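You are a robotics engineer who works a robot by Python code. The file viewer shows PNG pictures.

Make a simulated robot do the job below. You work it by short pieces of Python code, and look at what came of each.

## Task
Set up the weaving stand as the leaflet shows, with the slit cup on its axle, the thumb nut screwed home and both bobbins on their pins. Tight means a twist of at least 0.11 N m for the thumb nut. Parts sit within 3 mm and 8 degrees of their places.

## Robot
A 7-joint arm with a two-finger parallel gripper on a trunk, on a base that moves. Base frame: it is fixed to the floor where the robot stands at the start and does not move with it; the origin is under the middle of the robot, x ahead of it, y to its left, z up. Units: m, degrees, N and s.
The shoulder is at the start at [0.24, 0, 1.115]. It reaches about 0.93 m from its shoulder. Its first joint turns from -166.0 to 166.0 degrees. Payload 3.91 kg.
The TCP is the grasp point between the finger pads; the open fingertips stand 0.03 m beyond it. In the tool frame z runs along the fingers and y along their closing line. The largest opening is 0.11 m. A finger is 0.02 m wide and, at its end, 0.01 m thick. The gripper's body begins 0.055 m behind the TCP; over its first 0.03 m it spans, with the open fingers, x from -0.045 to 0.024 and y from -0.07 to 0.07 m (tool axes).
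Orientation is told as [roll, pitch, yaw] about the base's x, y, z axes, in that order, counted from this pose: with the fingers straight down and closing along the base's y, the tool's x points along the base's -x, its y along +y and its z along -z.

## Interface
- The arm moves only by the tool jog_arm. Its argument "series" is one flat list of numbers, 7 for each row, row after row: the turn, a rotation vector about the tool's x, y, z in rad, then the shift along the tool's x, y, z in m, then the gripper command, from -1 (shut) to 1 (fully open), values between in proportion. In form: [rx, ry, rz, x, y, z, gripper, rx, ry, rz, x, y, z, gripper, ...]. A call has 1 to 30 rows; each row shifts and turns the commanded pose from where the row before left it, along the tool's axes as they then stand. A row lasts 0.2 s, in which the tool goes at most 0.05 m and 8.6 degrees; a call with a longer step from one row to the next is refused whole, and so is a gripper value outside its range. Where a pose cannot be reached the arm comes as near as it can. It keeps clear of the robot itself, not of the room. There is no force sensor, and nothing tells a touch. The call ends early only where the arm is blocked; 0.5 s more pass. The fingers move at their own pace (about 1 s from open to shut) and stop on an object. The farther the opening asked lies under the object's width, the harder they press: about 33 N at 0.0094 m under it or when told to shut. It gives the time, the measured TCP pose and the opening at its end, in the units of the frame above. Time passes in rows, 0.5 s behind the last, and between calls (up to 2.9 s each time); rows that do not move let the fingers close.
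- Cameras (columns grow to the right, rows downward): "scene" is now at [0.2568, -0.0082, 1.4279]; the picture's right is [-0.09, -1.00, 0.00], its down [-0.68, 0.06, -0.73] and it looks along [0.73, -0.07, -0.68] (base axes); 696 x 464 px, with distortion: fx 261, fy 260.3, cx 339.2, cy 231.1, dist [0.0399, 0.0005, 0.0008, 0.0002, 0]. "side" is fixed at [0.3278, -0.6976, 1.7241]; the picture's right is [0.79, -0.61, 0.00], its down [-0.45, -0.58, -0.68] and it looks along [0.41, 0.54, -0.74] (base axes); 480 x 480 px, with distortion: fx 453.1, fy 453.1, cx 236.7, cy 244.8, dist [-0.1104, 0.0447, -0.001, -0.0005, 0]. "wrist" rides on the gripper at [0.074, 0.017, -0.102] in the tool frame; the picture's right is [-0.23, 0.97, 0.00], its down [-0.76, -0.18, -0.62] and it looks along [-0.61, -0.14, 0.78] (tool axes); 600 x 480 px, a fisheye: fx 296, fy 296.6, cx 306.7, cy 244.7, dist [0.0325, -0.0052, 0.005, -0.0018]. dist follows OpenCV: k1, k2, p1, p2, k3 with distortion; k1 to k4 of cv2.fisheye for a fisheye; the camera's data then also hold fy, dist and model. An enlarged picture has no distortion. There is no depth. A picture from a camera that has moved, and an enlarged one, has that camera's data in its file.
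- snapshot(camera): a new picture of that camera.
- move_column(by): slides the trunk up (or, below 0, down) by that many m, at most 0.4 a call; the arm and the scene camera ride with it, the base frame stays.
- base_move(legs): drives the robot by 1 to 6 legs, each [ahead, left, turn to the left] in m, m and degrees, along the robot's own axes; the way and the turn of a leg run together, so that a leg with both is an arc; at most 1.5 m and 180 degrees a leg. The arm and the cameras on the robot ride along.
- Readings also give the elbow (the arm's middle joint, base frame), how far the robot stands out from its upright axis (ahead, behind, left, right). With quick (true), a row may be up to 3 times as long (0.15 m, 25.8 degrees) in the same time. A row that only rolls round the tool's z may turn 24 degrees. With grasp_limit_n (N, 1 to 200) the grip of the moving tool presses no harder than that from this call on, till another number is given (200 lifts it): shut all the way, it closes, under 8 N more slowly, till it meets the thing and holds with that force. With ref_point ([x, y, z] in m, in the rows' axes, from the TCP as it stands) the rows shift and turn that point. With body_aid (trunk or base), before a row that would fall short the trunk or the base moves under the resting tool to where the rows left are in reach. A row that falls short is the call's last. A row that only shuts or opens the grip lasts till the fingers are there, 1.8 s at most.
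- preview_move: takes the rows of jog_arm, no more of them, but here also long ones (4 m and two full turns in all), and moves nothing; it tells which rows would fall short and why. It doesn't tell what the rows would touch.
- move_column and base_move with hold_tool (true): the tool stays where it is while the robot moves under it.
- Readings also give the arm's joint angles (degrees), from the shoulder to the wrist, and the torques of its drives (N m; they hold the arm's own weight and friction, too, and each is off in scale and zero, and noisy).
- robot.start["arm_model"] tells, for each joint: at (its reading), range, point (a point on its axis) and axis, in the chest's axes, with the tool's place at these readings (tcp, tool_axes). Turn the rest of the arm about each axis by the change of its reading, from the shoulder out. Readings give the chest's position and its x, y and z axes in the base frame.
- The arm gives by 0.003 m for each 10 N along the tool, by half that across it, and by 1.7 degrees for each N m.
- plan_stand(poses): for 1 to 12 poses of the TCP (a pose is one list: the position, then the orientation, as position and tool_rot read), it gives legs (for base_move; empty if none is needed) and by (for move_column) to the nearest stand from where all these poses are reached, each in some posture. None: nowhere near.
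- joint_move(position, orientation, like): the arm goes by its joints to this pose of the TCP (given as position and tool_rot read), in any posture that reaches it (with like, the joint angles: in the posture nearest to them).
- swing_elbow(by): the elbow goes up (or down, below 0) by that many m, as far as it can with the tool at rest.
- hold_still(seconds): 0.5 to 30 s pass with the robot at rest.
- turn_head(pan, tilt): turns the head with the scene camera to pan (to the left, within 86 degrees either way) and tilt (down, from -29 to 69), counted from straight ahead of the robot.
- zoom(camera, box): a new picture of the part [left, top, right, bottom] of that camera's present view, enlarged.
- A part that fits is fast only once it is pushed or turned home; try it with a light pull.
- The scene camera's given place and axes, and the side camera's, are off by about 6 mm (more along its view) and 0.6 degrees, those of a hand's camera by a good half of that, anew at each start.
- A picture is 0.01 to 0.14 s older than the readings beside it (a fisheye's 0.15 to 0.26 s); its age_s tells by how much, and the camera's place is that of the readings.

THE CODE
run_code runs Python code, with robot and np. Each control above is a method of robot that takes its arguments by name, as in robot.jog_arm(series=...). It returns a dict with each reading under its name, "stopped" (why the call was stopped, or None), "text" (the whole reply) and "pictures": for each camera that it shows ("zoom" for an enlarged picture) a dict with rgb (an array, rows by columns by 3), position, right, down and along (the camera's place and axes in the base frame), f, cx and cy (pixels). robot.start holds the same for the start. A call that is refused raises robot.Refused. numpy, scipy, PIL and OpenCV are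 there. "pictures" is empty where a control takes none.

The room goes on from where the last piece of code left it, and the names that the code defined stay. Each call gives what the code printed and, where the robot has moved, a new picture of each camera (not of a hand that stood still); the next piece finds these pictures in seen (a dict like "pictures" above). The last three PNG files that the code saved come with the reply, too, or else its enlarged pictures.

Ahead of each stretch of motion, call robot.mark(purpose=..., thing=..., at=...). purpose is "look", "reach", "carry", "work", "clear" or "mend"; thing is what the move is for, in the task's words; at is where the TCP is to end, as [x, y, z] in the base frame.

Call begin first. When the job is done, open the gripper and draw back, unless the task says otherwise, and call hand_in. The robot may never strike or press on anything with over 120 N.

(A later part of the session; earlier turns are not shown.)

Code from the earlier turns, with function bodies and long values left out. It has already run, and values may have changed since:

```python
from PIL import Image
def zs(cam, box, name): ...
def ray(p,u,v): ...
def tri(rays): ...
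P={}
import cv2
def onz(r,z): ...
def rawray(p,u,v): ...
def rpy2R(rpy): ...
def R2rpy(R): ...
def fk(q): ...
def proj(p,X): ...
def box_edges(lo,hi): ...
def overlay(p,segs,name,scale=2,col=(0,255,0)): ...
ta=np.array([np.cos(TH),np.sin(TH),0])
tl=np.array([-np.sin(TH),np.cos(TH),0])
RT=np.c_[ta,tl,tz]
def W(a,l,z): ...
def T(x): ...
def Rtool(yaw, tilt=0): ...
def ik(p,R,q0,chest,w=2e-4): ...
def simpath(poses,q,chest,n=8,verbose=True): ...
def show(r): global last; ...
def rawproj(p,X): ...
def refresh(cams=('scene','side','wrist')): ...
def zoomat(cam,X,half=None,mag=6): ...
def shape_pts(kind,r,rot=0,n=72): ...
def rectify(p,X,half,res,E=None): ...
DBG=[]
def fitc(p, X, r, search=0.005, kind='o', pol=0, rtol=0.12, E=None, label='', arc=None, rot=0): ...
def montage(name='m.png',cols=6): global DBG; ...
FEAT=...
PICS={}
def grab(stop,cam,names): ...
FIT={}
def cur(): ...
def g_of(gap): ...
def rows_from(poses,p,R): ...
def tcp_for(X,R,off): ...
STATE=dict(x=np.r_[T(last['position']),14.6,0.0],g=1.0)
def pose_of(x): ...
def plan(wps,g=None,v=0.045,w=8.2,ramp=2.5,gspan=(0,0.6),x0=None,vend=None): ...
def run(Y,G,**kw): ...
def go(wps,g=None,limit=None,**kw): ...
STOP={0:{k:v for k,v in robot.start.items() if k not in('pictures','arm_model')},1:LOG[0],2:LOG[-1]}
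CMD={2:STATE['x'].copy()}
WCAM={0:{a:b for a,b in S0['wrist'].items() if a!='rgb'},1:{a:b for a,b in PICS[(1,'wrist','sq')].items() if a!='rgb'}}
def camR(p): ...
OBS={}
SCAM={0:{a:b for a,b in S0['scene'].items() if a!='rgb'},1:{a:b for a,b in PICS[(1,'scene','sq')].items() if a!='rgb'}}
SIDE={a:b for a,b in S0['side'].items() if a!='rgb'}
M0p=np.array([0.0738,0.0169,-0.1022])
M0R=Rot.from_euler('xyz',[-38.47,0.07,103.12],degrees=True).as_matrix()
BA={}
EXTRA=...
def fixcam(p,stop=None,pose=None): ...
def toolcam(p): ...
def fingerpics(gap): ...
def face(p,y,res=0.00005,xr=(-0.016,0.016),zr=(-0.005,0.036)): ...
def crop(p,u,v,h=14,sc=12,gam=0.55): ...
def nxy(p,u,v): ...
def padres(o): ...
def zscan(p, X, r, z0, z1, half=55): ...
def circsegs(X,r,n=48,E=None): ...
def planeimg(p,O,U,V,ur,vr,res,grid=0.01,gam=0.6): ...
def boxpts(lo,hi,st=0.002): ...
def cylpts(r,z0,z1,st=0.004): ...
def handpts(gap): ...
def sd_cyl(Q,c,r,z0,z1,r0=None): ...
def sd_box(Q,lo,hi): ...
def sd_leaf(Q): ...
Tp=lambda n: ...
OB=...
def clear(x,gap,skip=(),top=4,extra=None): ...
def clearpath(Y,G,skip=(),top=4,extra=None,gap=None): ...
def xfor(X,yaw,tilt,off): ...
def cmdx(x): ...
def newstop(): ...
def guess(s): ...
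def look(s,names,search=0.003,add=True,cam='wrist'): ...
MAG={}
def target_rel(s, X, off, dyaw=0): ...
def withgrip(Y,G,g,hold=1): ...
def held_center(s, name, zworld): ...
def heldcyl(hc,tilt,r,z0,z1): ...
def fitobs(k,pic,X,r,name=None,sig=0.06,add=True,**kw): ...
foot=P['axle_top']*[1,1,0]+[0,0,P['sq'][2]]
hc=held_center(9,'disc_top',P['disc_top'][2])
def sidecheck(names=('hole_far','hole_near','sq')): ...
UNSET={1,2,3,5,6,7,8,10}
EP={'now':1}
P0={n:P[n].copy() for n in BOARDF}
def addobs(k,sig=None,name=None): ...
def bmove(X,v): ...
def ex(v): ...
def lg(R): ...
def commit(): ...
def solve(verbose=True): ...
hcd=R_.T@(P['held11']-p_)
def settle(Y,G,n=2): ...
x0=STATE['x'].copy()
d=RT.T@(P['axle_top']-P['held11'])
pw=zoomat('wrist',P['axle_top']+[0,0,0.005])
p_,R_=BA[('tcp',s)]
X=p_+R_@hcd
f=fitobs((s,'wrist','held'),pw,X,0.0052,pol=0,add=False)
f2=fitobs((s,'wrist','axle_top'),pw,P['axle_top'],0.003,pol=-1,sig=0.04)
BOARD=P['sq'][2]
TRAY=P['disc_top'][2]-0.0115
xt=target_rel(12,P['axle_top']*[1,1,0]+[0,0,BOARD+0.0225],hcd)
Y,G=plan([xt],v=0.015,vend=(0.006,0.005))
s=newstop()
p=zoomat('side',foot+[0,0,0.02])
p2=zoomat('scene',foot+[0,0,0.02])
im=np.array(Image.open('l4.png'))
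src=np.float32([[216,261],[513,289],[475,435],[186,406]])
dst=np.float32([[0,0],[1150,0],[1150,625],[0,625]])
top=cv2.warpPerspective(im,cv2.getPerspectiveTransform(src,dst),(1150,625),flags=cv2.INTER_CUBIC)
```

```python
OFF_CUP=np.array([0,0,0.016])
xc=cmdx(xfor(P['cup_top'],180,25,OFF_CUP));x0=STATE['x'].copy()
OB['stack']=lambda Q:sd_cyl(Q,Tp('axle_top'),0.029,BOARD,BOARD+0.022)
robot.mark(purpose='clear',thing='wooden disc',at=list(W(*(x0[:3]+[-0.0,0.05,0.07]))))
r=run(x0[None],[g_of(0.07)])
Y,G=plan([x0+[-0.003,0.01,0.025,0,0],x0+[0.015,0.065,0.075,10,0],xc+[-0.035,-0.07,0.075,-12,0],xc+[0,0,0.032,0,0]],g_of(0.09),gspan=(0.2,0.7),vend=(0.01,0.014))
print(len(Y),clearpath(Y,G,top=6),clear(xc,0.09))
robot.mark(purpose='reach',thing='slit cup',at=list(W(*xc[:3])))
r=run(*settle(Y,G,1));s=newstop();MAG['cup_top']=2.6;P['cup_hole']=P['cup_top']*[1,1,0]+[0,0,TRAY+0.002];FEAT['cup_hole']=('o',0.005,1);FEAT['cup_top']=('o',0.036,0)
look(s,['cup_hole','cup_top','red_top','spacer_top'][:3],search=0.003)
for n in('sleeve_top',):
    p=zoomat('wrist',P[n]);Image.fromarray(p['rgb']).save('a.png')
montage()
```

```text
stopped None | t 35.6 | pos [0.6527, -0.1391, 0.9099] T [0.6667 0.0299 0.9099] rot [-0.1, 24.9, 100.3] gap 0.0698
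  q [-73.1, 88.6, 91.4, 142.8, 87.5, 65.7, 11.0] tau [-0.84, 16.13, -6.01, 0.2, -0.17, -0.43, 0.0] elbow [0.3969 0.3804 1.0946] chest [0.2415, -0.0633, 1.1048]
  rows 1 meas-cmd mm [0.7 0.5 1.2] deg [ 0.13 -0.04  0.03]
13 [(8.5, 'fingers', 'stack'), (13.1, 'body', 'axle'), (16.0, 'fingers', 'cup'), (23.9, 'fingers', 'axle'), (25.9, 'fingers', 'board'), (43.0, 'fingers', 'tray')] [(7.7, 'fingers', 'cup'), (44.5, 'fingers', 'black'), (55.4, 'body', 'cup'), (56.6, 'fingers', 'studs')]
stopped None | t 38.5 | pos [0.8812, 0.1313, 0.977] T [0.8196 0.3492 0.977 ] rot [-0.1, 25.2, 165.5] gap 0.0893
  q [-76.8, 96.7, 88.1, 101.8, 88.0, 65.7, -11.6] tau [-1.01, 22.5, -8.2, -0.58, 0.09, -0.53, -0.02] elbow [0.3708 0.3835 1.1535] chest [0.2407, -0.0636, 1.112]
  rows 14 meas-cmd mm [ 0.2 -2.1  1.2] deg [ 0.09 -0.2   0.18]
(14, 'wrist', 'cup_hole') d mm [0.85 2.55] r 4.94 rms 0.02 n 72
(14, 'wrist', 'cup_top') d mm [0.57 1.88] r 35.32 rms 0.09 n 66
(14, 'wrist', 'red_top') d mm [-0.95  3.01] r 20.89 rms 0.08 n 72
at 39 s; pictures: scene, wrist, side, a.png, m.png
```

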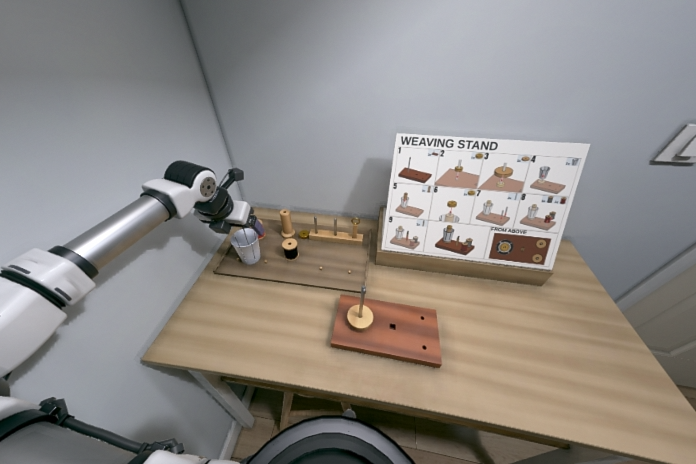

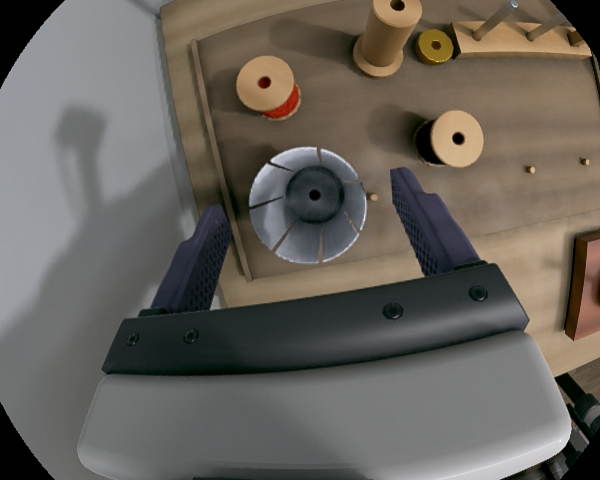

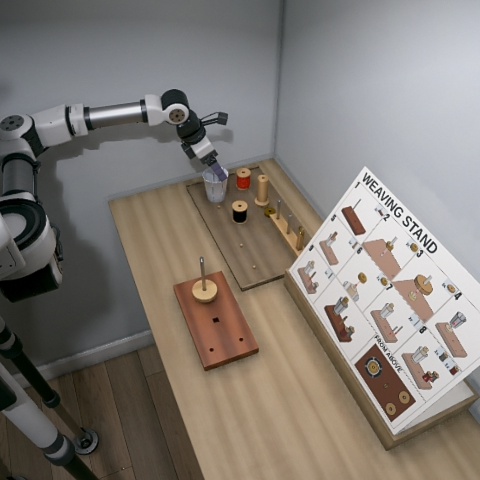

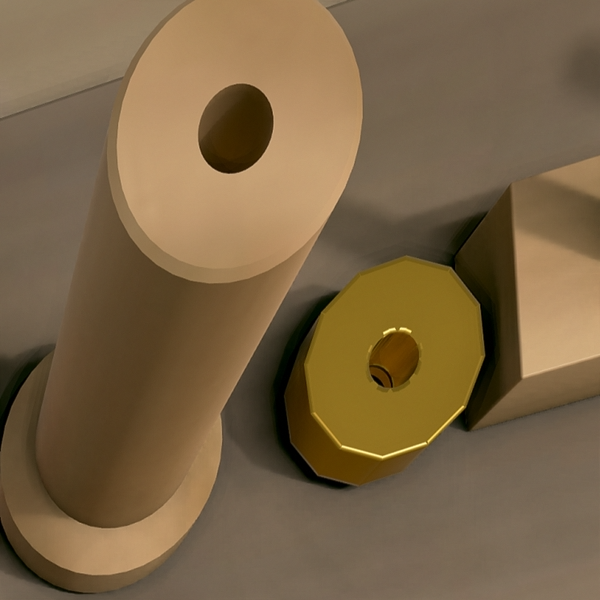

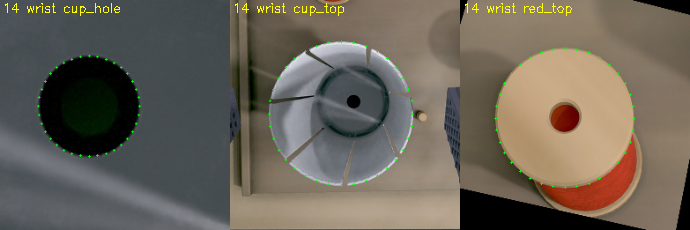

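```python
FEAT['sleeve_top']=('o',0.0044,1)
look(14,['black_top','nut_top','sleeve_top','pin1_top'],search=0.004);addobs((14,'wrist','sleeve_top'),0.08);addobs((14,'wrist','pin1_top'),0.3)
for k in[(0,'side','sleeve_top'),(1,'scene','sleeve_top'),(2,'wrist','sleeve_top'),(5,'wrist','sleeve_top'),(11,'wrist','sleeve_top')]:
    fitobs(k,PICS[k],P['sleeve_top'],0.0044,sig=0.08,pol=1,search=0.003) if k[1]!='scene' or True else None
EXTRA.append(lambda o:(o['P']['cup_hole']-o['P']['cup_top'])[:2]/0.0002)
e=solve();montage()
Xc=P['cup_hole']*[1,1,0]+[0,0,P['cup_top'][2]]
xt=target_rel(14,Xc,OFF_CUP);print(np.round(xt-CMD[14],4))
```

```text
(14, 'wrist', 'black_top') d mm [2.07 3.71] r 20.08 rms 0.06 n 69
(14, 'wrist', 'nut_top') d mm [2.73 4.31] r 16.53 rms 0.11 n 35
(14, 'wrist', 'sleeve_top') d mm [-0.19  4.43] r 4.32 rms 0.02 n 72
(14, 'wrist', 'pin1_top') d mm [-5.46  3.49] r 3.83 rms 0.09 n 43
(0, 'side', 'sleeve_top') d mm [-0.05  0.19] r 4.35 rms 0.02 n 72
(1, 'scene', 'sleeve_top') d mm [0.25 0.15] r 4.32 rms 0.02 n 72
(2, 'wrist', 'sleeve_top') d mm [0.17 0.22] r 4.37 rms 0.01 n 72
(5, 'wrist', 'sleeve_top') d mm [0.14 0.09] r 4.34 rms 0.01 n 72
(11, 'wrist', 'sleeve_top') d mm [0.85 0.7 ] r 4.35 rms 0.01 n 72
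cost 106.9 dof 318 board [ 0.01 -0.04 -0.02] worst [(('wrist', 'pin1_top'), [-2.27, -5.56]), (('wrist', 'nut_top'), [-0.15, 3.34]), (('wrist', 'black_top'), [-0.51, 1.16]), (('wrist', 'red_top'), [-0.08, -0.92])]
mt [ 3.7  0.9 -2.3 -7.8  2.9 -2.4] +- [0.3 0.2 0.6 1.1 0.9 1. ]
side [ 1.6 -2.1 -2.2 -0.8 -0.7  2. ] +- [1.2 1.3 1.6 1.1 1.1 1. ]
scene [-4.8 -2.9 -1.8 -2.7 11.1 -2.7] +- [0.8 0.9 0.9 1.1 1.1 1.1]
cmd [ 0.5 -1.1  0.9  1.  -1.5  1.2] +- [0.5 0.5 0.5 2.  2.  2. ]
axle_top [0.6705 0.0199 0.9974] [0.3 0.4 0.8]
black_top [0.8531 0.2383 0.8972] [0.4 0.4 0.8]
cup_hole [0.8277 0.3522 0.8474] [0.4 0.4 1.2]
cup_top [0.8275 0.3523 0.9287] [0.4 0.4 0.9]
disc_top [0.8501 0.1411 0.857 ] [0.4 0.4 0.9]
held11 [0.6705 0.0208 1.0152] [0.3 0.4 0.9]
hole_far [ 0.7014 -0.1241  0.8631] [0.4 0.5 0.9]
hole_near [ 0.633  -0.1226  0.8631] [0.4 0.5 0.9]
nut_top [0.938  0.2219 0.8602] [0.6 0.4 0.9]
pad [0.009  0.003  0.0297] [0.1 0.1 0.5]
pin1_top [0.9429 0.1833 0.9308] [0.6 0.4 0.9]
pin2_top [0.9438 0.1226 0.9302] [0.6 0.4 0.9]
red_top [0.9191 0.3665 0.8972] [0.5 0.4 0.8]
sleeve_top [0.9376 0.2739 0.9399] [0.5 0.4 0.8]
spacer_top [0.9771 0.4081 0.8544] [0.6 0.5 1. ]
sq [ 0.6686 -0.0558  0.8631] [0.4 0.5 0.9]
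[ 0.0012  0.0032 -0.0347  0.      0.    ]
at 39 s; pictures: m.png
```

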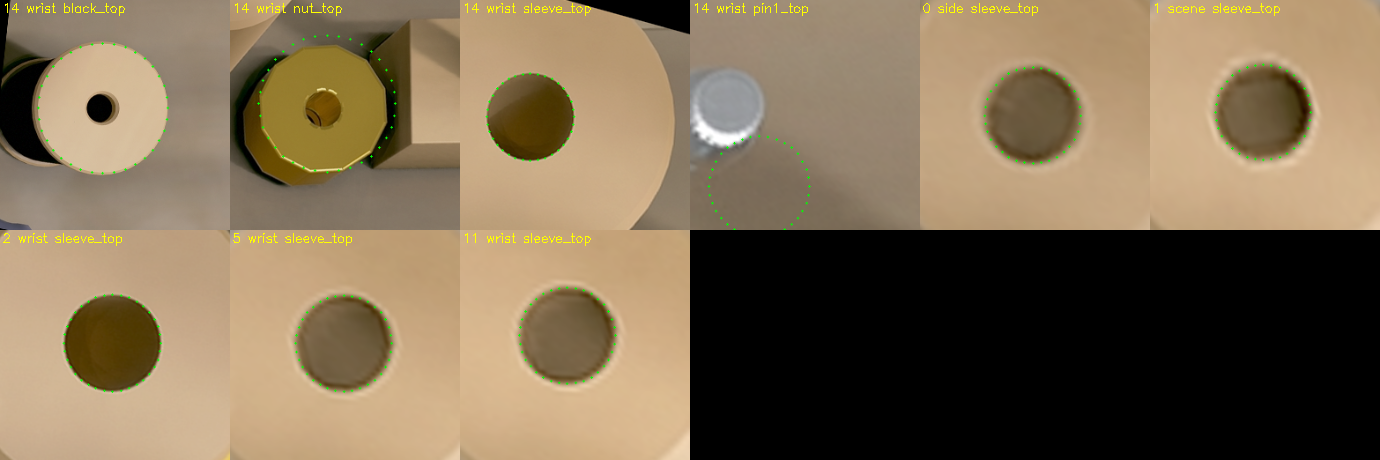

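```python
for n in('pin1_top','nut_top','black_top'): OBS.pop((14,'wrist',n))
UNSET.add(14);e=solve(False)
for n,r_ in(('black_top',0.021),('nut_top',0.0156),('pin1_top',0.0026),('red_top',0.021)):
    fitobs((14,'wrist',n),PICS[(14,'wrist',n)],P[n],r_,sig=0.25,search=0.0015,rtol=0.015)
e=solve();montage()
p_,R_=BA[('tcp',14)];print('pose - reading',np.round(RT.T@(p_-STOP[14]['position'])*1e3,2),np.round(np.degrees(RT.T@lg(R_@rpy2R(STOP[14]['tool_rot']).T)),2))
Xc=P['cup_hole']*[1,1,0]+[0,0,P['cup_top'][2]]
xt=target_rel(14,Xc,OFF_CUP);print(np.round(xt-CMD[14],4))
```

```text
cost 74.4 dof 312 board [ 0.01 -0.04 -0.01] worst [(('wrist', 'cup_top'), [-0.47, -0.18]), (('wrist', 'red_top'), [-0.04, -0.25]), (('wrist', 'cup_hole'), [0.01, 0.06]), (('wrist', 'sleeve_top'), [0.02, 0.03])]
(14, 'wrist', 'black_top') d mm [1.03 0.69] r 21.18 rms 0.09 n 60
(14, 'wrist', 'nut_top') d mm [1.36 0.47] r 15.54 rms 0.11 n 71
(14, 'wrist', 'pin1_top') d mm [0.5  0.41] r 2.92 rms 0.06 n 72
(14, 'wrist', 'red_top') d mm [-0.2  -0.04] r 21.17 rms 0.10 n 72
cost 82.2 dof 318 board [ 0.02 -0.04 -0.02] worst [(('wrist', 'nut_top'), [-0.02, 0.64]), (('wrist', 'red_top'), [-0.16, -0.51]), (('wrist', 'cup_top'), [-0.37, -0.2]), (('wrist', 'black_top'), [0.23, 0.28])]
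mt [ 3.5  1.  -2.1 -8.1  1.7 -2.5] +- [0.3 0.2 0.6 1.1 1.  1.1]
side [ 0.9 -2.2  1.4 -0.6 -0.1  1.6] +- [1.3 1.3 1.7 1.1 1.1 1.1]
scene [-4.5 -2.7  0.3 -1.9 11.5 -2.5] +- [0.8 0.9 1.  1.1 1.2 1.1]
cmd [ 0.6 -1.1  1.   1.3 -0.8  0.7] +- [0.5 0.5 0.5 2.2 2.2 2.2]
axle_top [0.6707 0.0198 0.998 ] [0.4 0.4 0.8]
black_top [0.8524 0.2371 0.8985] [0.5 0.4 0.9]
cup_hole [0.827  0.3507 0.8504] [0.6 0.5 1.3]
cup_top [0.8269 0.3507 0.9298] [0.6 0.5 0.9]
disc_top [0.8496 0.1404 0.8584] [0.5 0.4 0.9]
held11 [0.6706 0.0207 1.0158] [0.4 0.4 0.9]
hole_far [ 0.7015 -0.1236  0.8642] [0.4 0.6 0.9]
hole_near [ 0.6333 -0.122   0.8642] [0.4 0.6 0.9]
nut_top [0.9373 0.2208 0.8616] [0.6 0.5 0.9]
pad [0.009  0.003  0.0297] [0.1 0.1 0.5]
pin1_top [0.9418 0.182  0.9323] [0.6 0.5 0.9]
pin2_top [0.9422 0.1216 0.9321] [0.7 0.5 0.9]
red_top [0.9181 0.3646 0.8986] [0.6 0.6 0.9]
sleeve_top [0.9362 0.272  0.9414] [0.6 0.5 0.9]
spacer_top [0.976  0.4062 0.8559] [0.7 0.6 1. ]
sq [ 0.6689 -0.0556  0.8642] [0.4 0.5 0.9]
pose - reading [-0.36 -1.77  2.5 ] [-0.05  0.17 -0.43]
[ 0.001   0.0033 -0.0352  0.      0.    ]
at 39 s; pictures: m.png
```

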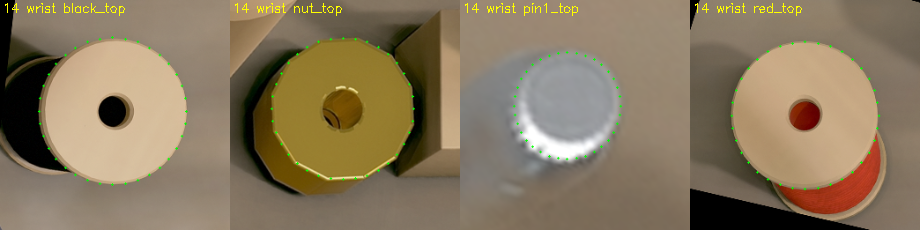

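```python
xt=cmdx(xfor(Xc,180,25,OFF_CUP))+[0,0.0007,0,0,0];print(np.round(xt-CMD[14],4))
Y,G=plan([xt],v=0.014);Y,G=withgrip(Y,G,-1.0)
r=run(Y,G,grasp_limit_n=10);s=newstop()
look(s,['red_top','black_top'],search=0.003);look(s,['cup_hole','cup_top'],add=False);montage()
p=zoomat('side',P['cup_top']-[0,0,0.03]);Image.fromarray(p['rgb']).save('a.png')
```

```text
[ 0.      0.001  -0.0325 -0.0041  0.    ]
stopped None | t 41.5 | pos [0.8818, 0.1323, 0.944] T [0.82   0.3503 0.944 ] rot [-0.1, 25.3, 165.3] gap 0.0702
  q [-76.8, 94.4, 91.1, 102.2, 91.0, 63.2, -12.0] tau [-1.01, 23.13, -8.04, -0.49, 0.01, -0.49, 0.0] elbow [0.3738 0.3832 1.1417] chest [0.2408, -0.0636, 1.112]
  rows 7 meas-cmd mm [ 0.5 -2.   0.6] deg [ 0.09 -0.3  -0.02]
(15, 'wrist', 'red_top') d mm [-0.68 -1.36] r 21.28 rms 0.10 n 71
(15, 'wrist', 'black_top') d mm [-0.97 -1.43] r 21.02 rms 0.06 n 62
(15, 'wrist', 'cup_hole') d mm [-0.59  0.98] r 4.98 rms 0.02 n 72
(15, 'wrist', 'cup_top') d mm [-0.03  0.67] r 35.59 rms 0.10 n 58
at 42 s; pictures: scene, wrist, side, m.png, a.png
```

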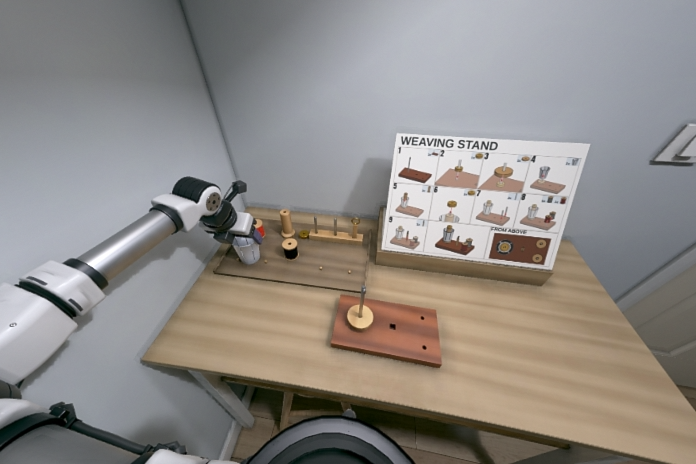

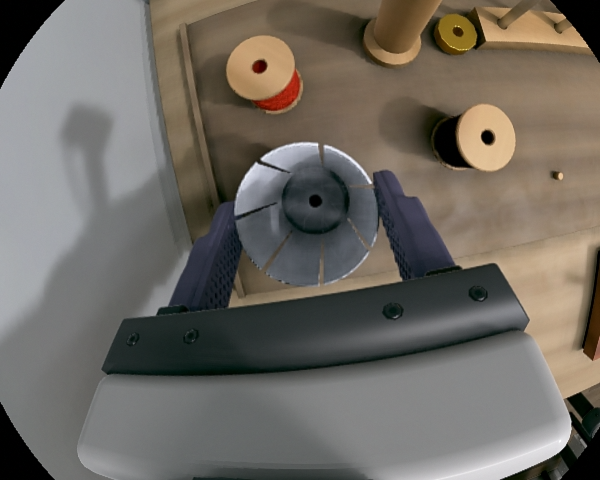

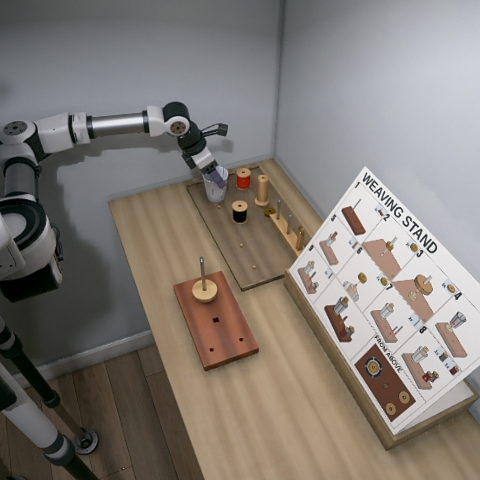

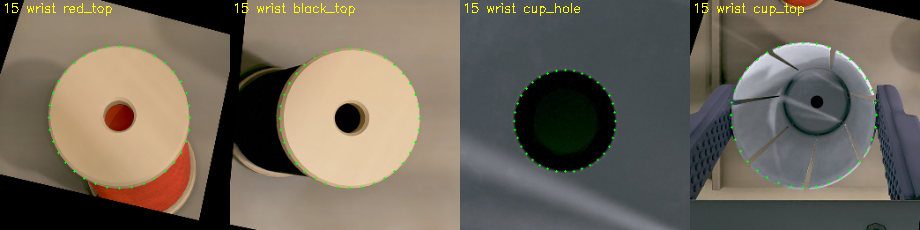

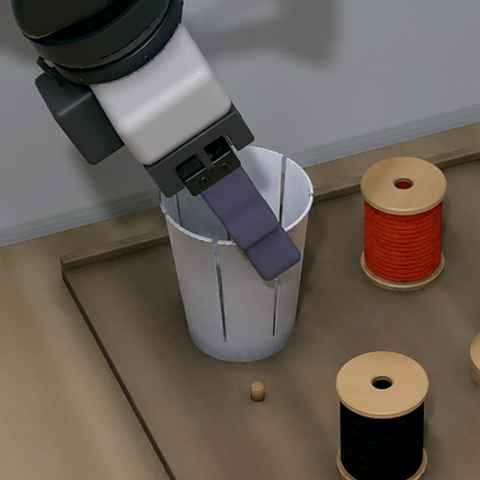

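```python
e=solve(False);TRAY=P['disc_top'][2]-0.0115;BOARD=P['sq'][2]
def held_at(s,k,z):
    p_,R_=BA[('tcp',s)];X=onz(ray(fixcam(PICS[k],s),*FIT[k]['uv']),z);return R_.T@(X-p_)
hcup=held_at(15,(15,'wrist','cup_hole'),TRAY+0.0025);hrim=held_at(15,(15,'wrist','cup_top'),P['cup_top'][2]);print(hcup,hrim,TRAY)
del OB['cup']
x0=STATE['x'].copy()
xa=cmdx(xfor(P['axle_top']+[0,0,0.007+0.0025],125.5,25,hcup))
Y,G=plan([x0+[0,0,0.04,0,0],x0+[-0.035,-0.07,0.135,-12,0],xa+[0.025,0.055,0.02,9,0],xa],vend=(0.012,0.012))
print(len(Y),clearpath(Y[1:],G[1:],extra=np.vstack([heldcyl(hcup,25,0.027,-0.0025,0.02),heldcyl(hcup,25,0.036,0.04,0.08)]),gap=0.07,top=6))
robot.mark(purpose='carry',thing='slit cup',at=list(W(*xfor(P['axle_top']*[1,1,0]+[0,0,BOARD+0.0245],125.5,25,hcup)[:3])))
r=run(*settle(Y,G,3));s=newstop();look(s,['hole_far','hole_near'],search=0.003)
pw=zoomat('wrist',P['axle_top']+[0,0,0.01]);Image.fromarray(pw['rgb']).save('a.png')
ps=zoomat('side',P['axle_top']+[0,0,0.03]);p2=zoomat('scene',P['axle_top']+[0,0,0.03]);Image.fromarray(np.hstack([ps['rgb'][:460],p2['rgb'][:460]])).save('b.png')
e=solve(False);p_,R_=BA[('tcp',s)];nm='held%d'%s;P[nm]=p_+R_@hcup
f=fitobs((s,'wrist',nm),pw,P[nm],0.005,pol=0,rtol=0.03,search=0.004,add=False)
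f2=fitobs((s,'wrist','axle_top'),pw,P['axle_top'],0.003,pol=-1,search=0.001,add=False)
print(np.round(RT.T@(f['X']-P['axle_top'])*1e3,2));montage()
```

```text
cost 87.6 dof 334 board [ 0.02 -0.04 -0.02] worst [(('wrist', 'black_top'), [-0.01, -0.0]), (('wrist', 'red_top'), [-0.0, 0.0])]
[-0.03459629 -0.0009111   0.08794033] [ 0.00027489 -0.00062855  0.01548938] 0.8473414545217185
14 [(15.8, 'held', 'axle'), (36.7, 'held', 'studs'), (45.4, 'held', 'tray'), (45.5, 'held', 'red'), (60.9, 'wrist', 'wall'), (62.3, 'held', 'rim')]
stopped None | t 45.0 | pos [0.6511, -0.1427, 1.1011] T [0.666  0.026  1.1011] rot [-0.1, 25.0, 110.8] gap 0.0696
  q [-72.6, 103.1, 60.4, 136.9, 59.7, 74.5, -1.1] tau [-0.79, 14.34, -5.28, -3.4, -0.04, -0.46, -0.01] elbow [0.3944 0.3713 1.2124] chest [0.2407, -0.0636, 1.112]
  rows 17 meas-cmd mm [0.4 1.1 0.1] deg [ 0.05 -0.07 -0.03]
(16, 'wrist', 'hole_far') d mm [0.48 1.  ] r 4.50 rms 0.04 n 72
(16, 'wrist', 'hole_near') d mm [0.44 0.95] r 4.51 rms 0.02 n 72
cost 93.8 dof 350 board [ 0.02 -0.04 -0.02] worst [(('wrist', 'hole_near'), [-0.02, -0.04]), (('wrist', 'hole_far'), [0.02, 0.03])]
(16, 'wrist', 'held16') d mm [-0.09 -0.05] r 5.00 rms 0.03 n 71
(16, 'wrist', 'axle_top') d mm [-0.18  0.28] r 2.97 rms 0.01 n 72
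[-0.36  0.51  9.07]
at 45 s; pictures: scene, wrist, side, a.png, b.png, m.png
```

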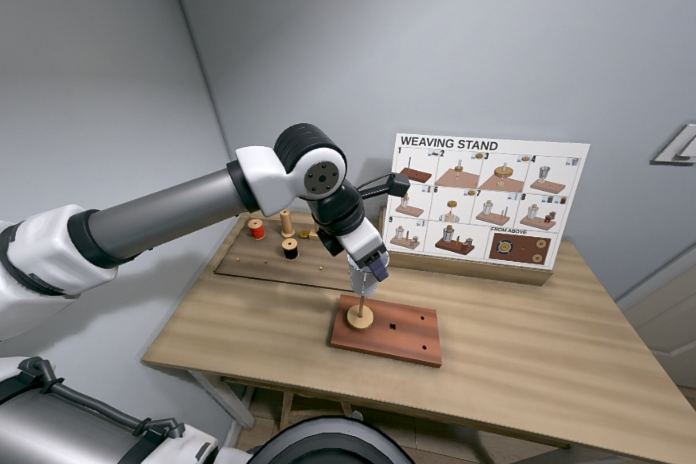

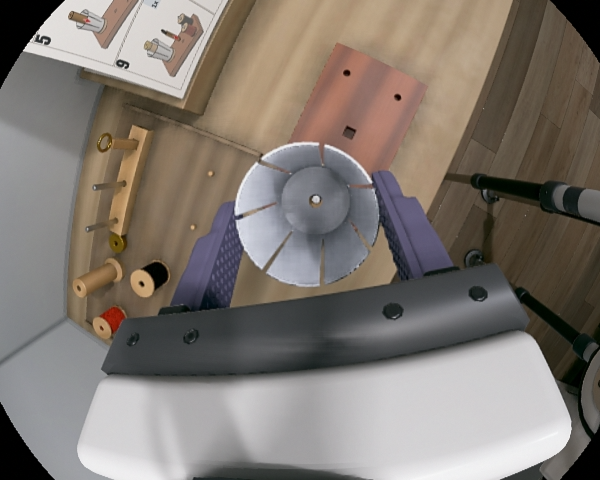

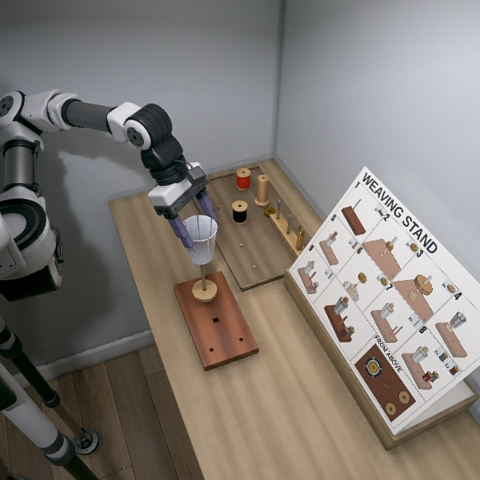

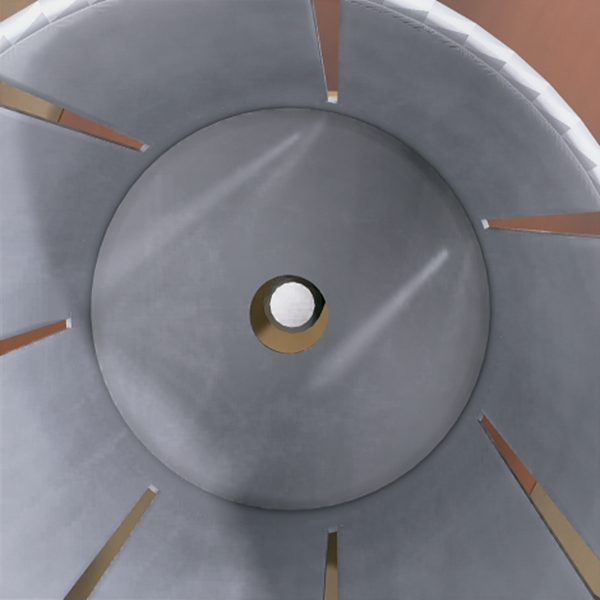

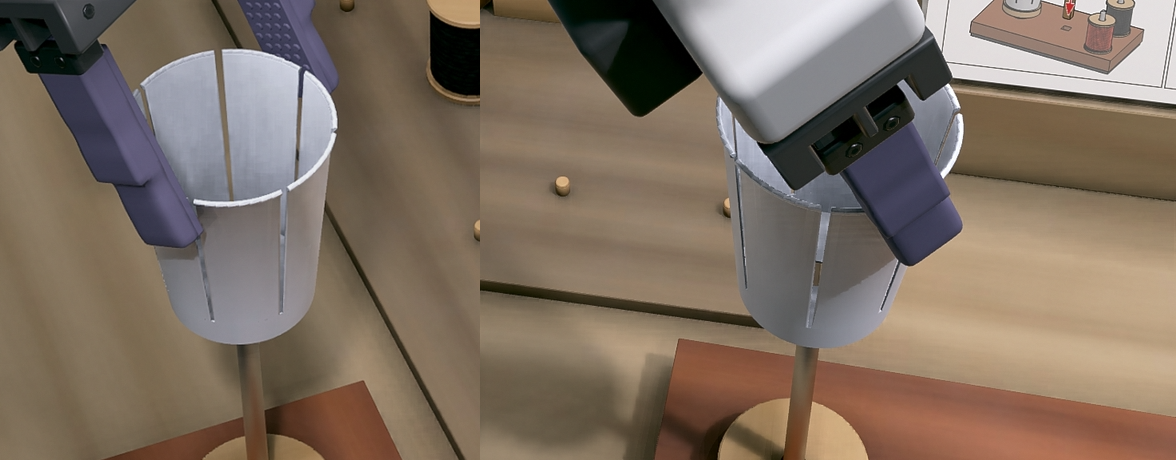

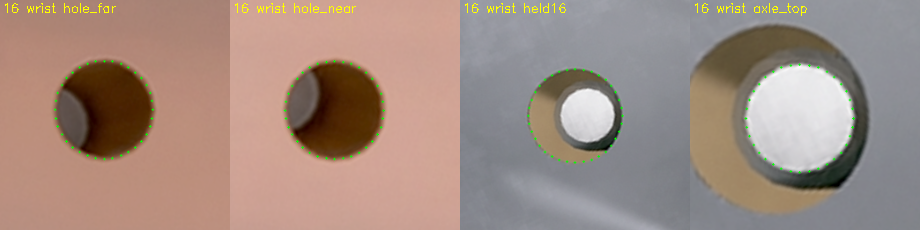

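```python
addobs((16,'wrist','axle_top'),0.04);e=solve(False)
p_,R_=BA[('tcp',16)];hcup=held_at(16,(16,'wrist','held16'),(p_+R_@hcup)[2])
xt=target_rel(16,P['axle_top']*[1,1,0]+[0,0,P['sq'][2]+0.0245+0.0004],hcup);print(np.round(xt-CMD[16],4))
x0=STATE['x'].copy();d=xt-x0
zz=np.array([0.002,0.005,0.009,0.015,0.025,0.04,0.058,0.076,0.092,0.104,0.112]);zz=np.r_[zz[zz<-d[2]-0.002],-d[2]]
Y=np.array([[xt[0],xt[1],x0[2]-z,x0[3],x0[4]] for z in zz]);G=np.full(len(Y),-1.)
r=run(*settle(Y,G,1));s=newstop()
ps=zoomat('side',P['axle_top']-[0,0,0.07]);p2=zoomat('scene',P['axle_top']-[0,0,0.07]);Image.fromarray(np.hstack([ps['rgb'][:460],p2['rgb'][:460]])).save('b.png')
```

```text
cost 96.1 dof 352 board [ 0.01 -0.04 -0.02] worst [(('wrist', 'hole_far'), [-0.01, 0.04]), (('wrist', 'hole_near'), [0.02, -0.02]), (('wrist', 'axle_top'), [-0.01, -0.02])]
[ 0.0002 -0.0003 -0.1175  0.      0.    ]
stopped None | t 47.8 | pos [0.6507, -0.1458, 0.9841] T [0.6664 0.0229 0.9841] rot [-0.1, 25.0, 110.8] gap 0.0696
  q [-73.2, 97.6, 80.2, 144.6, 79.0, 64.6, -3.0] tau [-0.71, 14.76, -5.47, -1.5, 0.06, -0.46, 0.02] elbow [0.3914 0.3787 1.1677] chest [0.2408, -0.0636, 1.112]
  rows 13 meas-cmd mm [ 0.6 -1.8  0.6] deg [ 0.05 -0.07 -0.03]
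at 48 s; pictures: scene, wrist, side, b.png
```

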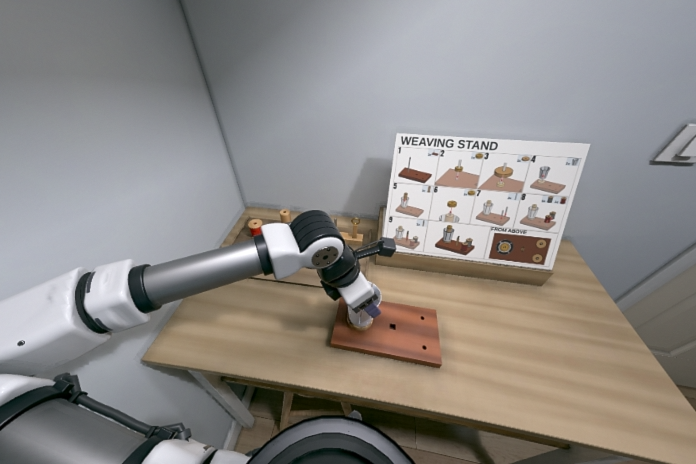

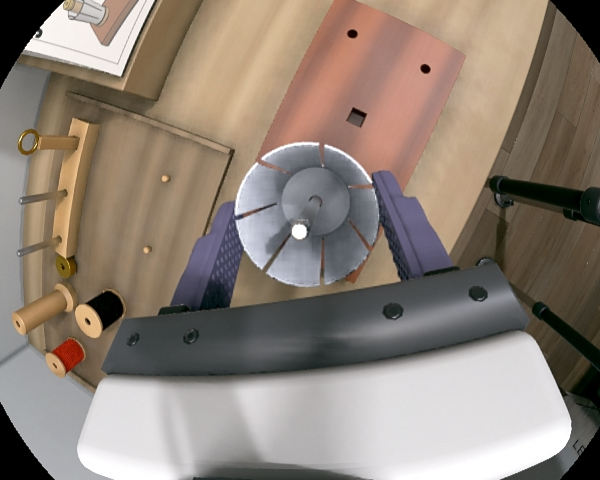

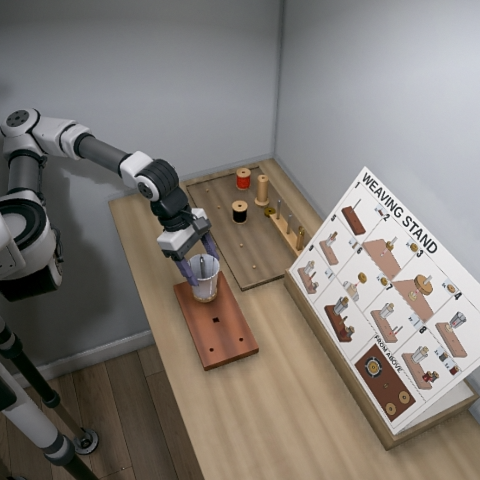

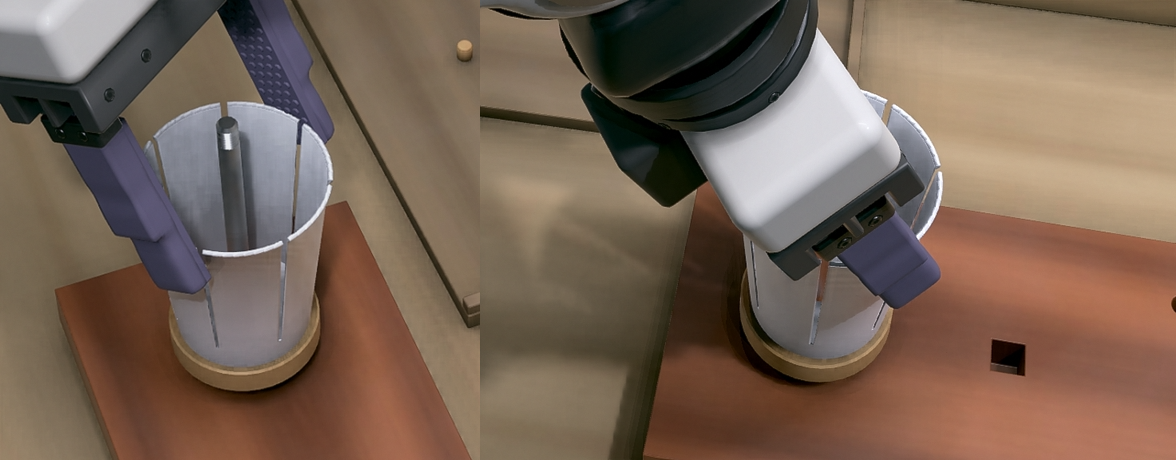

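```python
OFF_SL=np.array([0.0015,0,0.012]);TS=10
OB['cup']=lambda Q:sd_cyl(Q,Tp('axle_top'),0.0365,BOARD+0.022,BOARD+0.1055,0.0255)
xs=cmdx(xfor(P['sleeve_top'],125.5,TS,OFF_SL));x0=STATE['x'].copy()
robot.mark(purpose='clear',thing='slit cup',at=list(W(*(x0[:3]+[0.0,0.03,0.06]))))
r=run(x0[None],[g_of(0.086)])
Y,G=plan([x0+[-0.003,0.005,0.03,0,0],x0+[0.02,0.04,0.066,0,-2],xs+[-0.05,-0.045,0.062,0,3],xs+[0,0,0.032,0,0]],g_of(0.046),gspan=(0.35,0.85),vend=(0.01,0.014))
print(len(Y),clearpath(Y,G,top=6),clear(xs,0.046))
robot.mark(purpose='reach',thing='wooden sleeve',at=list(W(*xs[:3])))
r=run(*settle(Y,G,3));s=newstop()
look(s,['sleeve_top','nut_top','pin1_top','pin2_top'],search=0.002);montage()
p=zoomat('wrist',P['nut_top']);Image.fromarray(p['rgb']).save('a.png')
```

```text
stopped None | t 48.6 | pos [0.6508, -0.1458, 0.9841] T [0.6665 0.023  0.9841] rot [-0.1, 25.0, 110.8] gap 0.0857
  q [-73.2, 97.5, 80.2, 144.6, 79.0, 64.6, -3.0] tau [-0.56, 15.18, -5.33, -1.56, -0.05, -0.41, -0.01] elbow [0.3914 0.3787 1.1677] chest [0.2408, -0.0636, 1.112]
  rows 1 meas-cmd mm [ 0.7 -1.7  0.6] deg [ 0.05 -0.07 -0.03]
13 [(4.0, 'fingers', 'cup'), (14.5, 'fingers', 'sleeve'), (26.8, 'fingers', 'axle'), (56.1, 'body', 'axle'), (63.8, 'fingers', 'black'), (67.9, 'fingers', 'pin1')] [(7.7, 'fingers', 'sleeve'), (40.9, 'fingers', 'black'), (59.7, 'fingers', 'red'), (63.6, 'body', 'sleeve')]
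stopped None | t 52.3 | pos [0.9725, 0.0315, 0.9868] T [0.9332 0.2756 0.9868] rot [-0.2, 9.9, 111.1] gap 0.0559
  q [-45.9, 97.6, 89.1, 68.0, 76.1, 86.7, 46.5] tau [-0.24, 29.72, -6.71, -0.72, -0.3, -0.13, 0.1] elbow [0.551  0.3178 1.1605] chest [0.2407, -0.0635, 1.112]
  rows 16 meas-cmd mm [0.3 0.2 2.2] deg [ 0.2  -0.1   0.25]
(18, 'wrist', 'sleeve_top') d mm [-1.38  1.52] r 4.41 rms 0.01 n 72
(18, 'wrist', 'nut_top') d mm [-1.82  1.01] r 15.06 rms 0.10 n 64
(18, 'wrist', 'pin1_top') d mm [-1.77  0.45] r 2.51 rms 0.05 n 59
out of view pin2_top
at 53 s; pictures: scene, wrist, side, m.png, a.png
```

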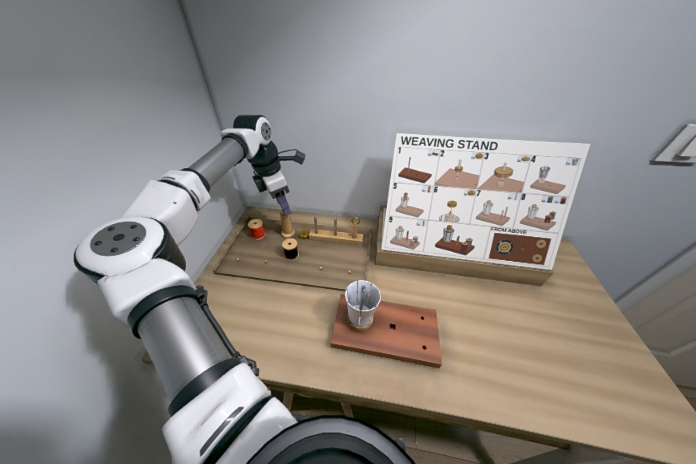

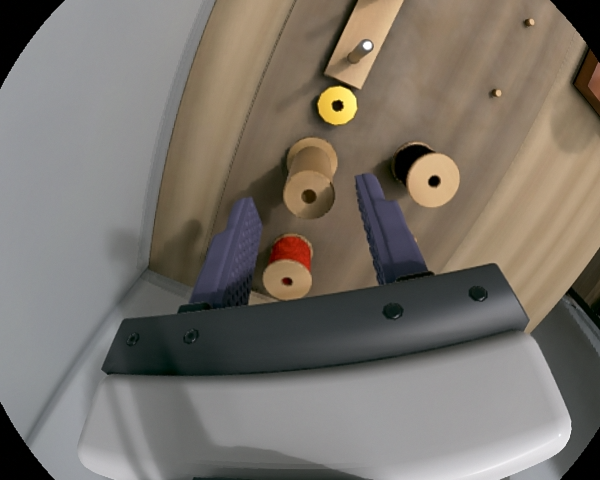

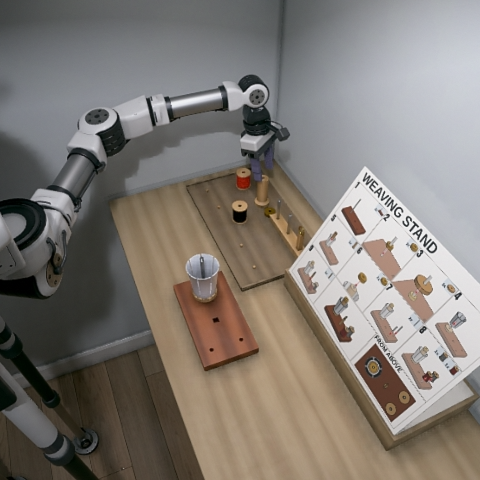

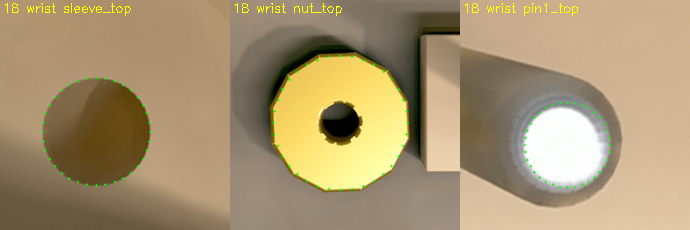

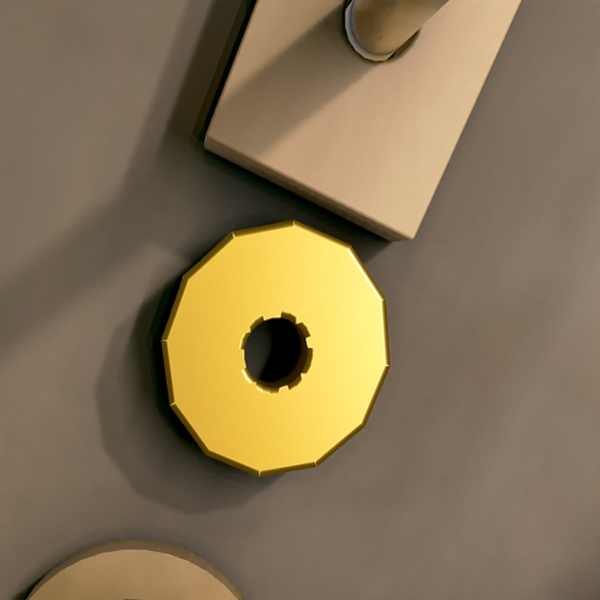

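```python
addobs((18,'wrist','sleeve_top'),0.05)
fitobs((18,'wrist','pin1_top'),PICS[(18,'wrist','pin1_top')],FIT[(18,'wrist','pin1_top')]['X'],0.0024,sig=0.1,pol=-1,search=0.001,rtol=0.1) if False else None
k=(18,'wrist','pin1_top');FIT[k]=fitc(fixcam(PICS[k],pose=guess(18)),FIT[k]['X'],0.0024,search=0.001,pol=-1);addobs(k,0.1);print(FIT[k]['r'],FIT[k]['n'])
look(18,['black_top','red_top'],search=0.003)
e=solve(False);montage()
xt=target_rel(18,P['sleeve_top'],OFF_SL);print(np.round(xt-CMD[18],4))
Y,G=plan([xt],v=0.014);Y,G=withgrip(Y,G,-1.0)
r=run(Y,G,grasp_limit_n=20);s=newstop()
look(s,['black_top','nut_top'],search=0.003);look(s,['sleeve_top'],add=False);montage('m2.png')
Image.fromarray(PICS[(s,'wrist','sleeve_top')]['rgb']).save('a.png')
```

```text
0.002230453777239528 60
(18, 'wrist', 'black_top') d mm [-1.99  1.  ] r 20.62 rms 0.07 n 57
(18, 'wrist', 'red_top') d mm [-1.01  1.77] r 21.01 rms 0.05 n 61
cost 109.6 dof 374 board [ 0.01 -0.04 -0.02] worst [(('wrist', 'red_top'), [0.24, 0.14]), (('wrist', 'black_top'), [-0.11, 0.08]), (('wrist', 'nut_top'), [-0.1, -0.07]), (('wrist', 'pin1_top'), [-0.05, -0.04])]
[-0.0008  0.0003 -0.0313  0.      0.    ]
stopped None | t 55.3 | pos [0.9723, 0.032, 0.9542] T [0.9328 0.2761 0.9542] rot [-0.2, 9.9, 111.1] gap 0.0293
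  q [-46.3, 95.4, 90.7, 69.1, 77.7, 84.2, 46.4] tau [-1.05, 28.16, -7.11, -1.11, -0.19, -0.14, 0.02] elbow [0.5498 0.3198 1.1454] chest [0.2408, -0.0636, 1.1119]
  rows 7 meas-cmd mm [0.7 0.4 1. ] deg [ 0.2  -0.1   0.25]
(19, 'wrist', 'black_top') d mm [-0.55  0.36] r 20.80 rms 0.05 n 65
(19, 'wrist', 'nut_top') d mm [-1.5   0.29] r 14.93 rms 0.08 n 65
(19, 'wrist', 'sleeve_top') d mm [-0.39  0.39] r 4.36 rms 0.02 n 67
at 55 s; pictures: scene, wrist, side, m.png, m2.png, a.png
```

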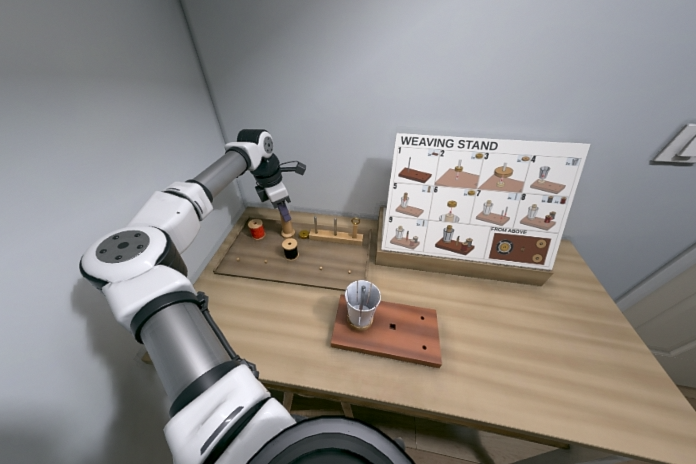

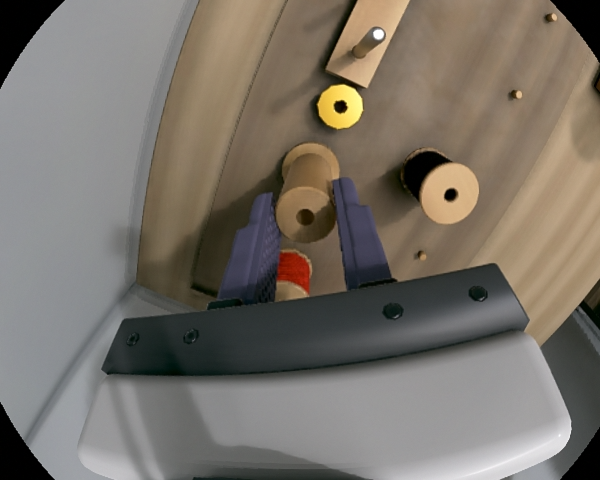

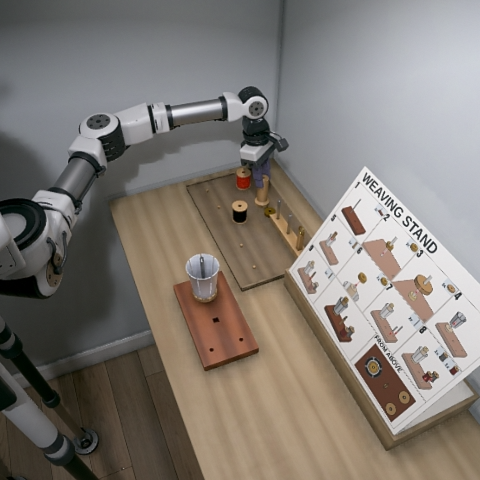

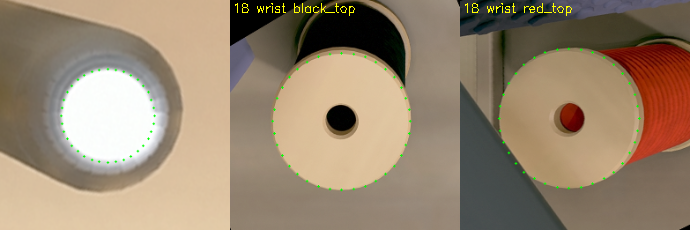

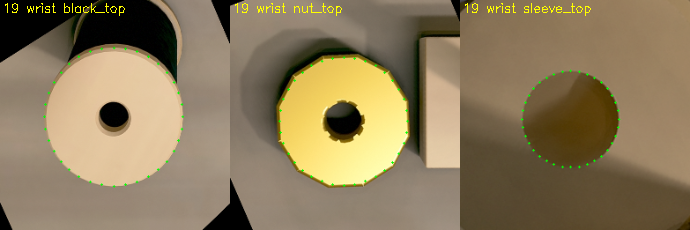

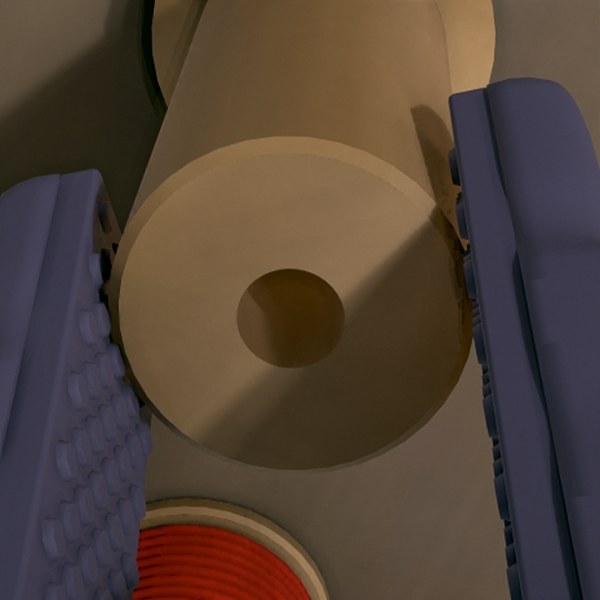

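```python
e=solve(False);TRAY=P['disc_top'][2]-0.0115
hsl=held_at(19,(19,'wrist','sleeve_top'),P['sleeve_top'][2]);p_,R_=BA[('tcp',19)];dn=R_.T@np.array([0,0,-1.]);LS=P['sleeve_top'][2]-TRAY;hsb=hsl+dn*LS;print(hsl,dn,LS)
pf0=zoomat('wrist',p_+R_@hsb+[0,0,0.008]);Image.fromarray(pf0['rgb']).save('c.png')
f=fitc(fixcam(pf0,19),p_+R_@hsb+[0,0,0.001],0.021,search=0.002,arc=(305,90),rtol=0.03);print(np.round(RT.T@(f['X']-p_-R_@hsb)*1e3,2),f['r'],f['n'])
del OB['sleeve']
x0=STATE['x'].copy()
xa=cmdx(xfor(P['axle_top']+[0,0,0.007],125.5,TS,hsb))
Y,G=plan([x0+[0,0,0.045,0,0],x0+[-0.06,-0.055,0.14,0,0],xa+[0.045,0.042,0.022,0,0],xa],vend=(0.012,0.012))
print(len(Y),clearpath(Y[1:],G[1:],extra=heldcyl(hsb,TS,0.021,0,0.06),gap=0.03,top=6))
robot.mark(purpose='carry',thing='wooden sleeve',at=list(W(*xfor(P['axle_top']*[1,1,0]+[0,0,BOARD+0.0245],125.5,TS,hsb)[:3])))
r=run(*settle(Y,G,3));s=newstop();look(s,['hole_far','hole_near','sq'],search=0.003);look(s,['hole_far','hole_near'],cam='side')
pw=zoomat('wrist',P['axle_top']+[0,0,0.01]);Image.fromarray(pw['rgb']).save('a.png')
ps=zoomat('side',P['axle_top']+[0,0,0.03]);p2=zoomat('scene',P['axle_top']+[0,0,0.0]);Image.fromarray(np.hstack([ps['rgb'][:460],p2['rgb'][:460]])).save('b.png')
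e=solve(False)
```

```text
cost 115.0 dof 390 board [ 0.01 -0.04 -0.02] worst [(('wrist', 'nut_top'), [-0.42, -0.08]), (('wrist', 'black_top'), [0.04, 0.0])]
[ 1.58419040e-03 -4.39278795e-05  1.24402342e-02] [-0.17390717  0.00378439  0.98475478] 0.0943343710616461
[-1.05  2.79  1.  ] 0.022143315712880845 34
15 [(13.1, 'held', 'axle'), (30.9, 'held', 'nut'), (34.8, 'held', 'cup'), (41.8, 'held', 'tray'), (45.8, 'held', 'black'), (51.6, 'held', 'red')]
stopped None | t 59.0 | pos [0.6535, -0.1462, 1.1134] T [0.6693 0.0232 1.1134] rot [0.1, 10.1, 110.7] gap 0.0293
  q [-63.1, 109.0, 60.9, 130.4, 57.4, 87.9, -5.3] tau [-0.91, 15.41, -5.37, -3.85, 0.04, -0.25, 0.05] elbow [0.4492 0.3425 1.246 ] chest [0.2398, -0.0636, 1.1112]
  rows 18 meas-cmd mm [ 1.4 -0.6  2.1] deg [-0.14  0.02 -0.14]
(20, 'wrist', 'hole_far') d mm [-0.32  0.  ] r 4.55 rms 0.04 n 72
(20, 'wrist', 'hole_near') d mm [-0.49  0.01] r 4.53 rms 0.02 n 72
(20, 'wrist', 'sq') d mm [-0.22  0.05] r 6.70 rms 0.04 n 72
(20, 'side', 'hole_far') d mm [-0.01  0.07] r 4.41 rms 0.03 n 72
(20, 'side', 'hole_near') d mm [-0.04  0.01] r 4.41 rms 0.03 n 72
cost 124.4 dof 412 board [ 0.02 -0.03 -0.03] worst [(('wrist', 'sq'), [0.06, 0.08]), (('wrist', 'hole_near'), [-0.05, -0.04]), (('side', 'hole_far'), [0.01, 0.03]), (('wrist', 'hole_far'), [-0.0, -0.02])]
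at 59 s; pictures: scene, wrist, side, c.png, a.png, b.png
```

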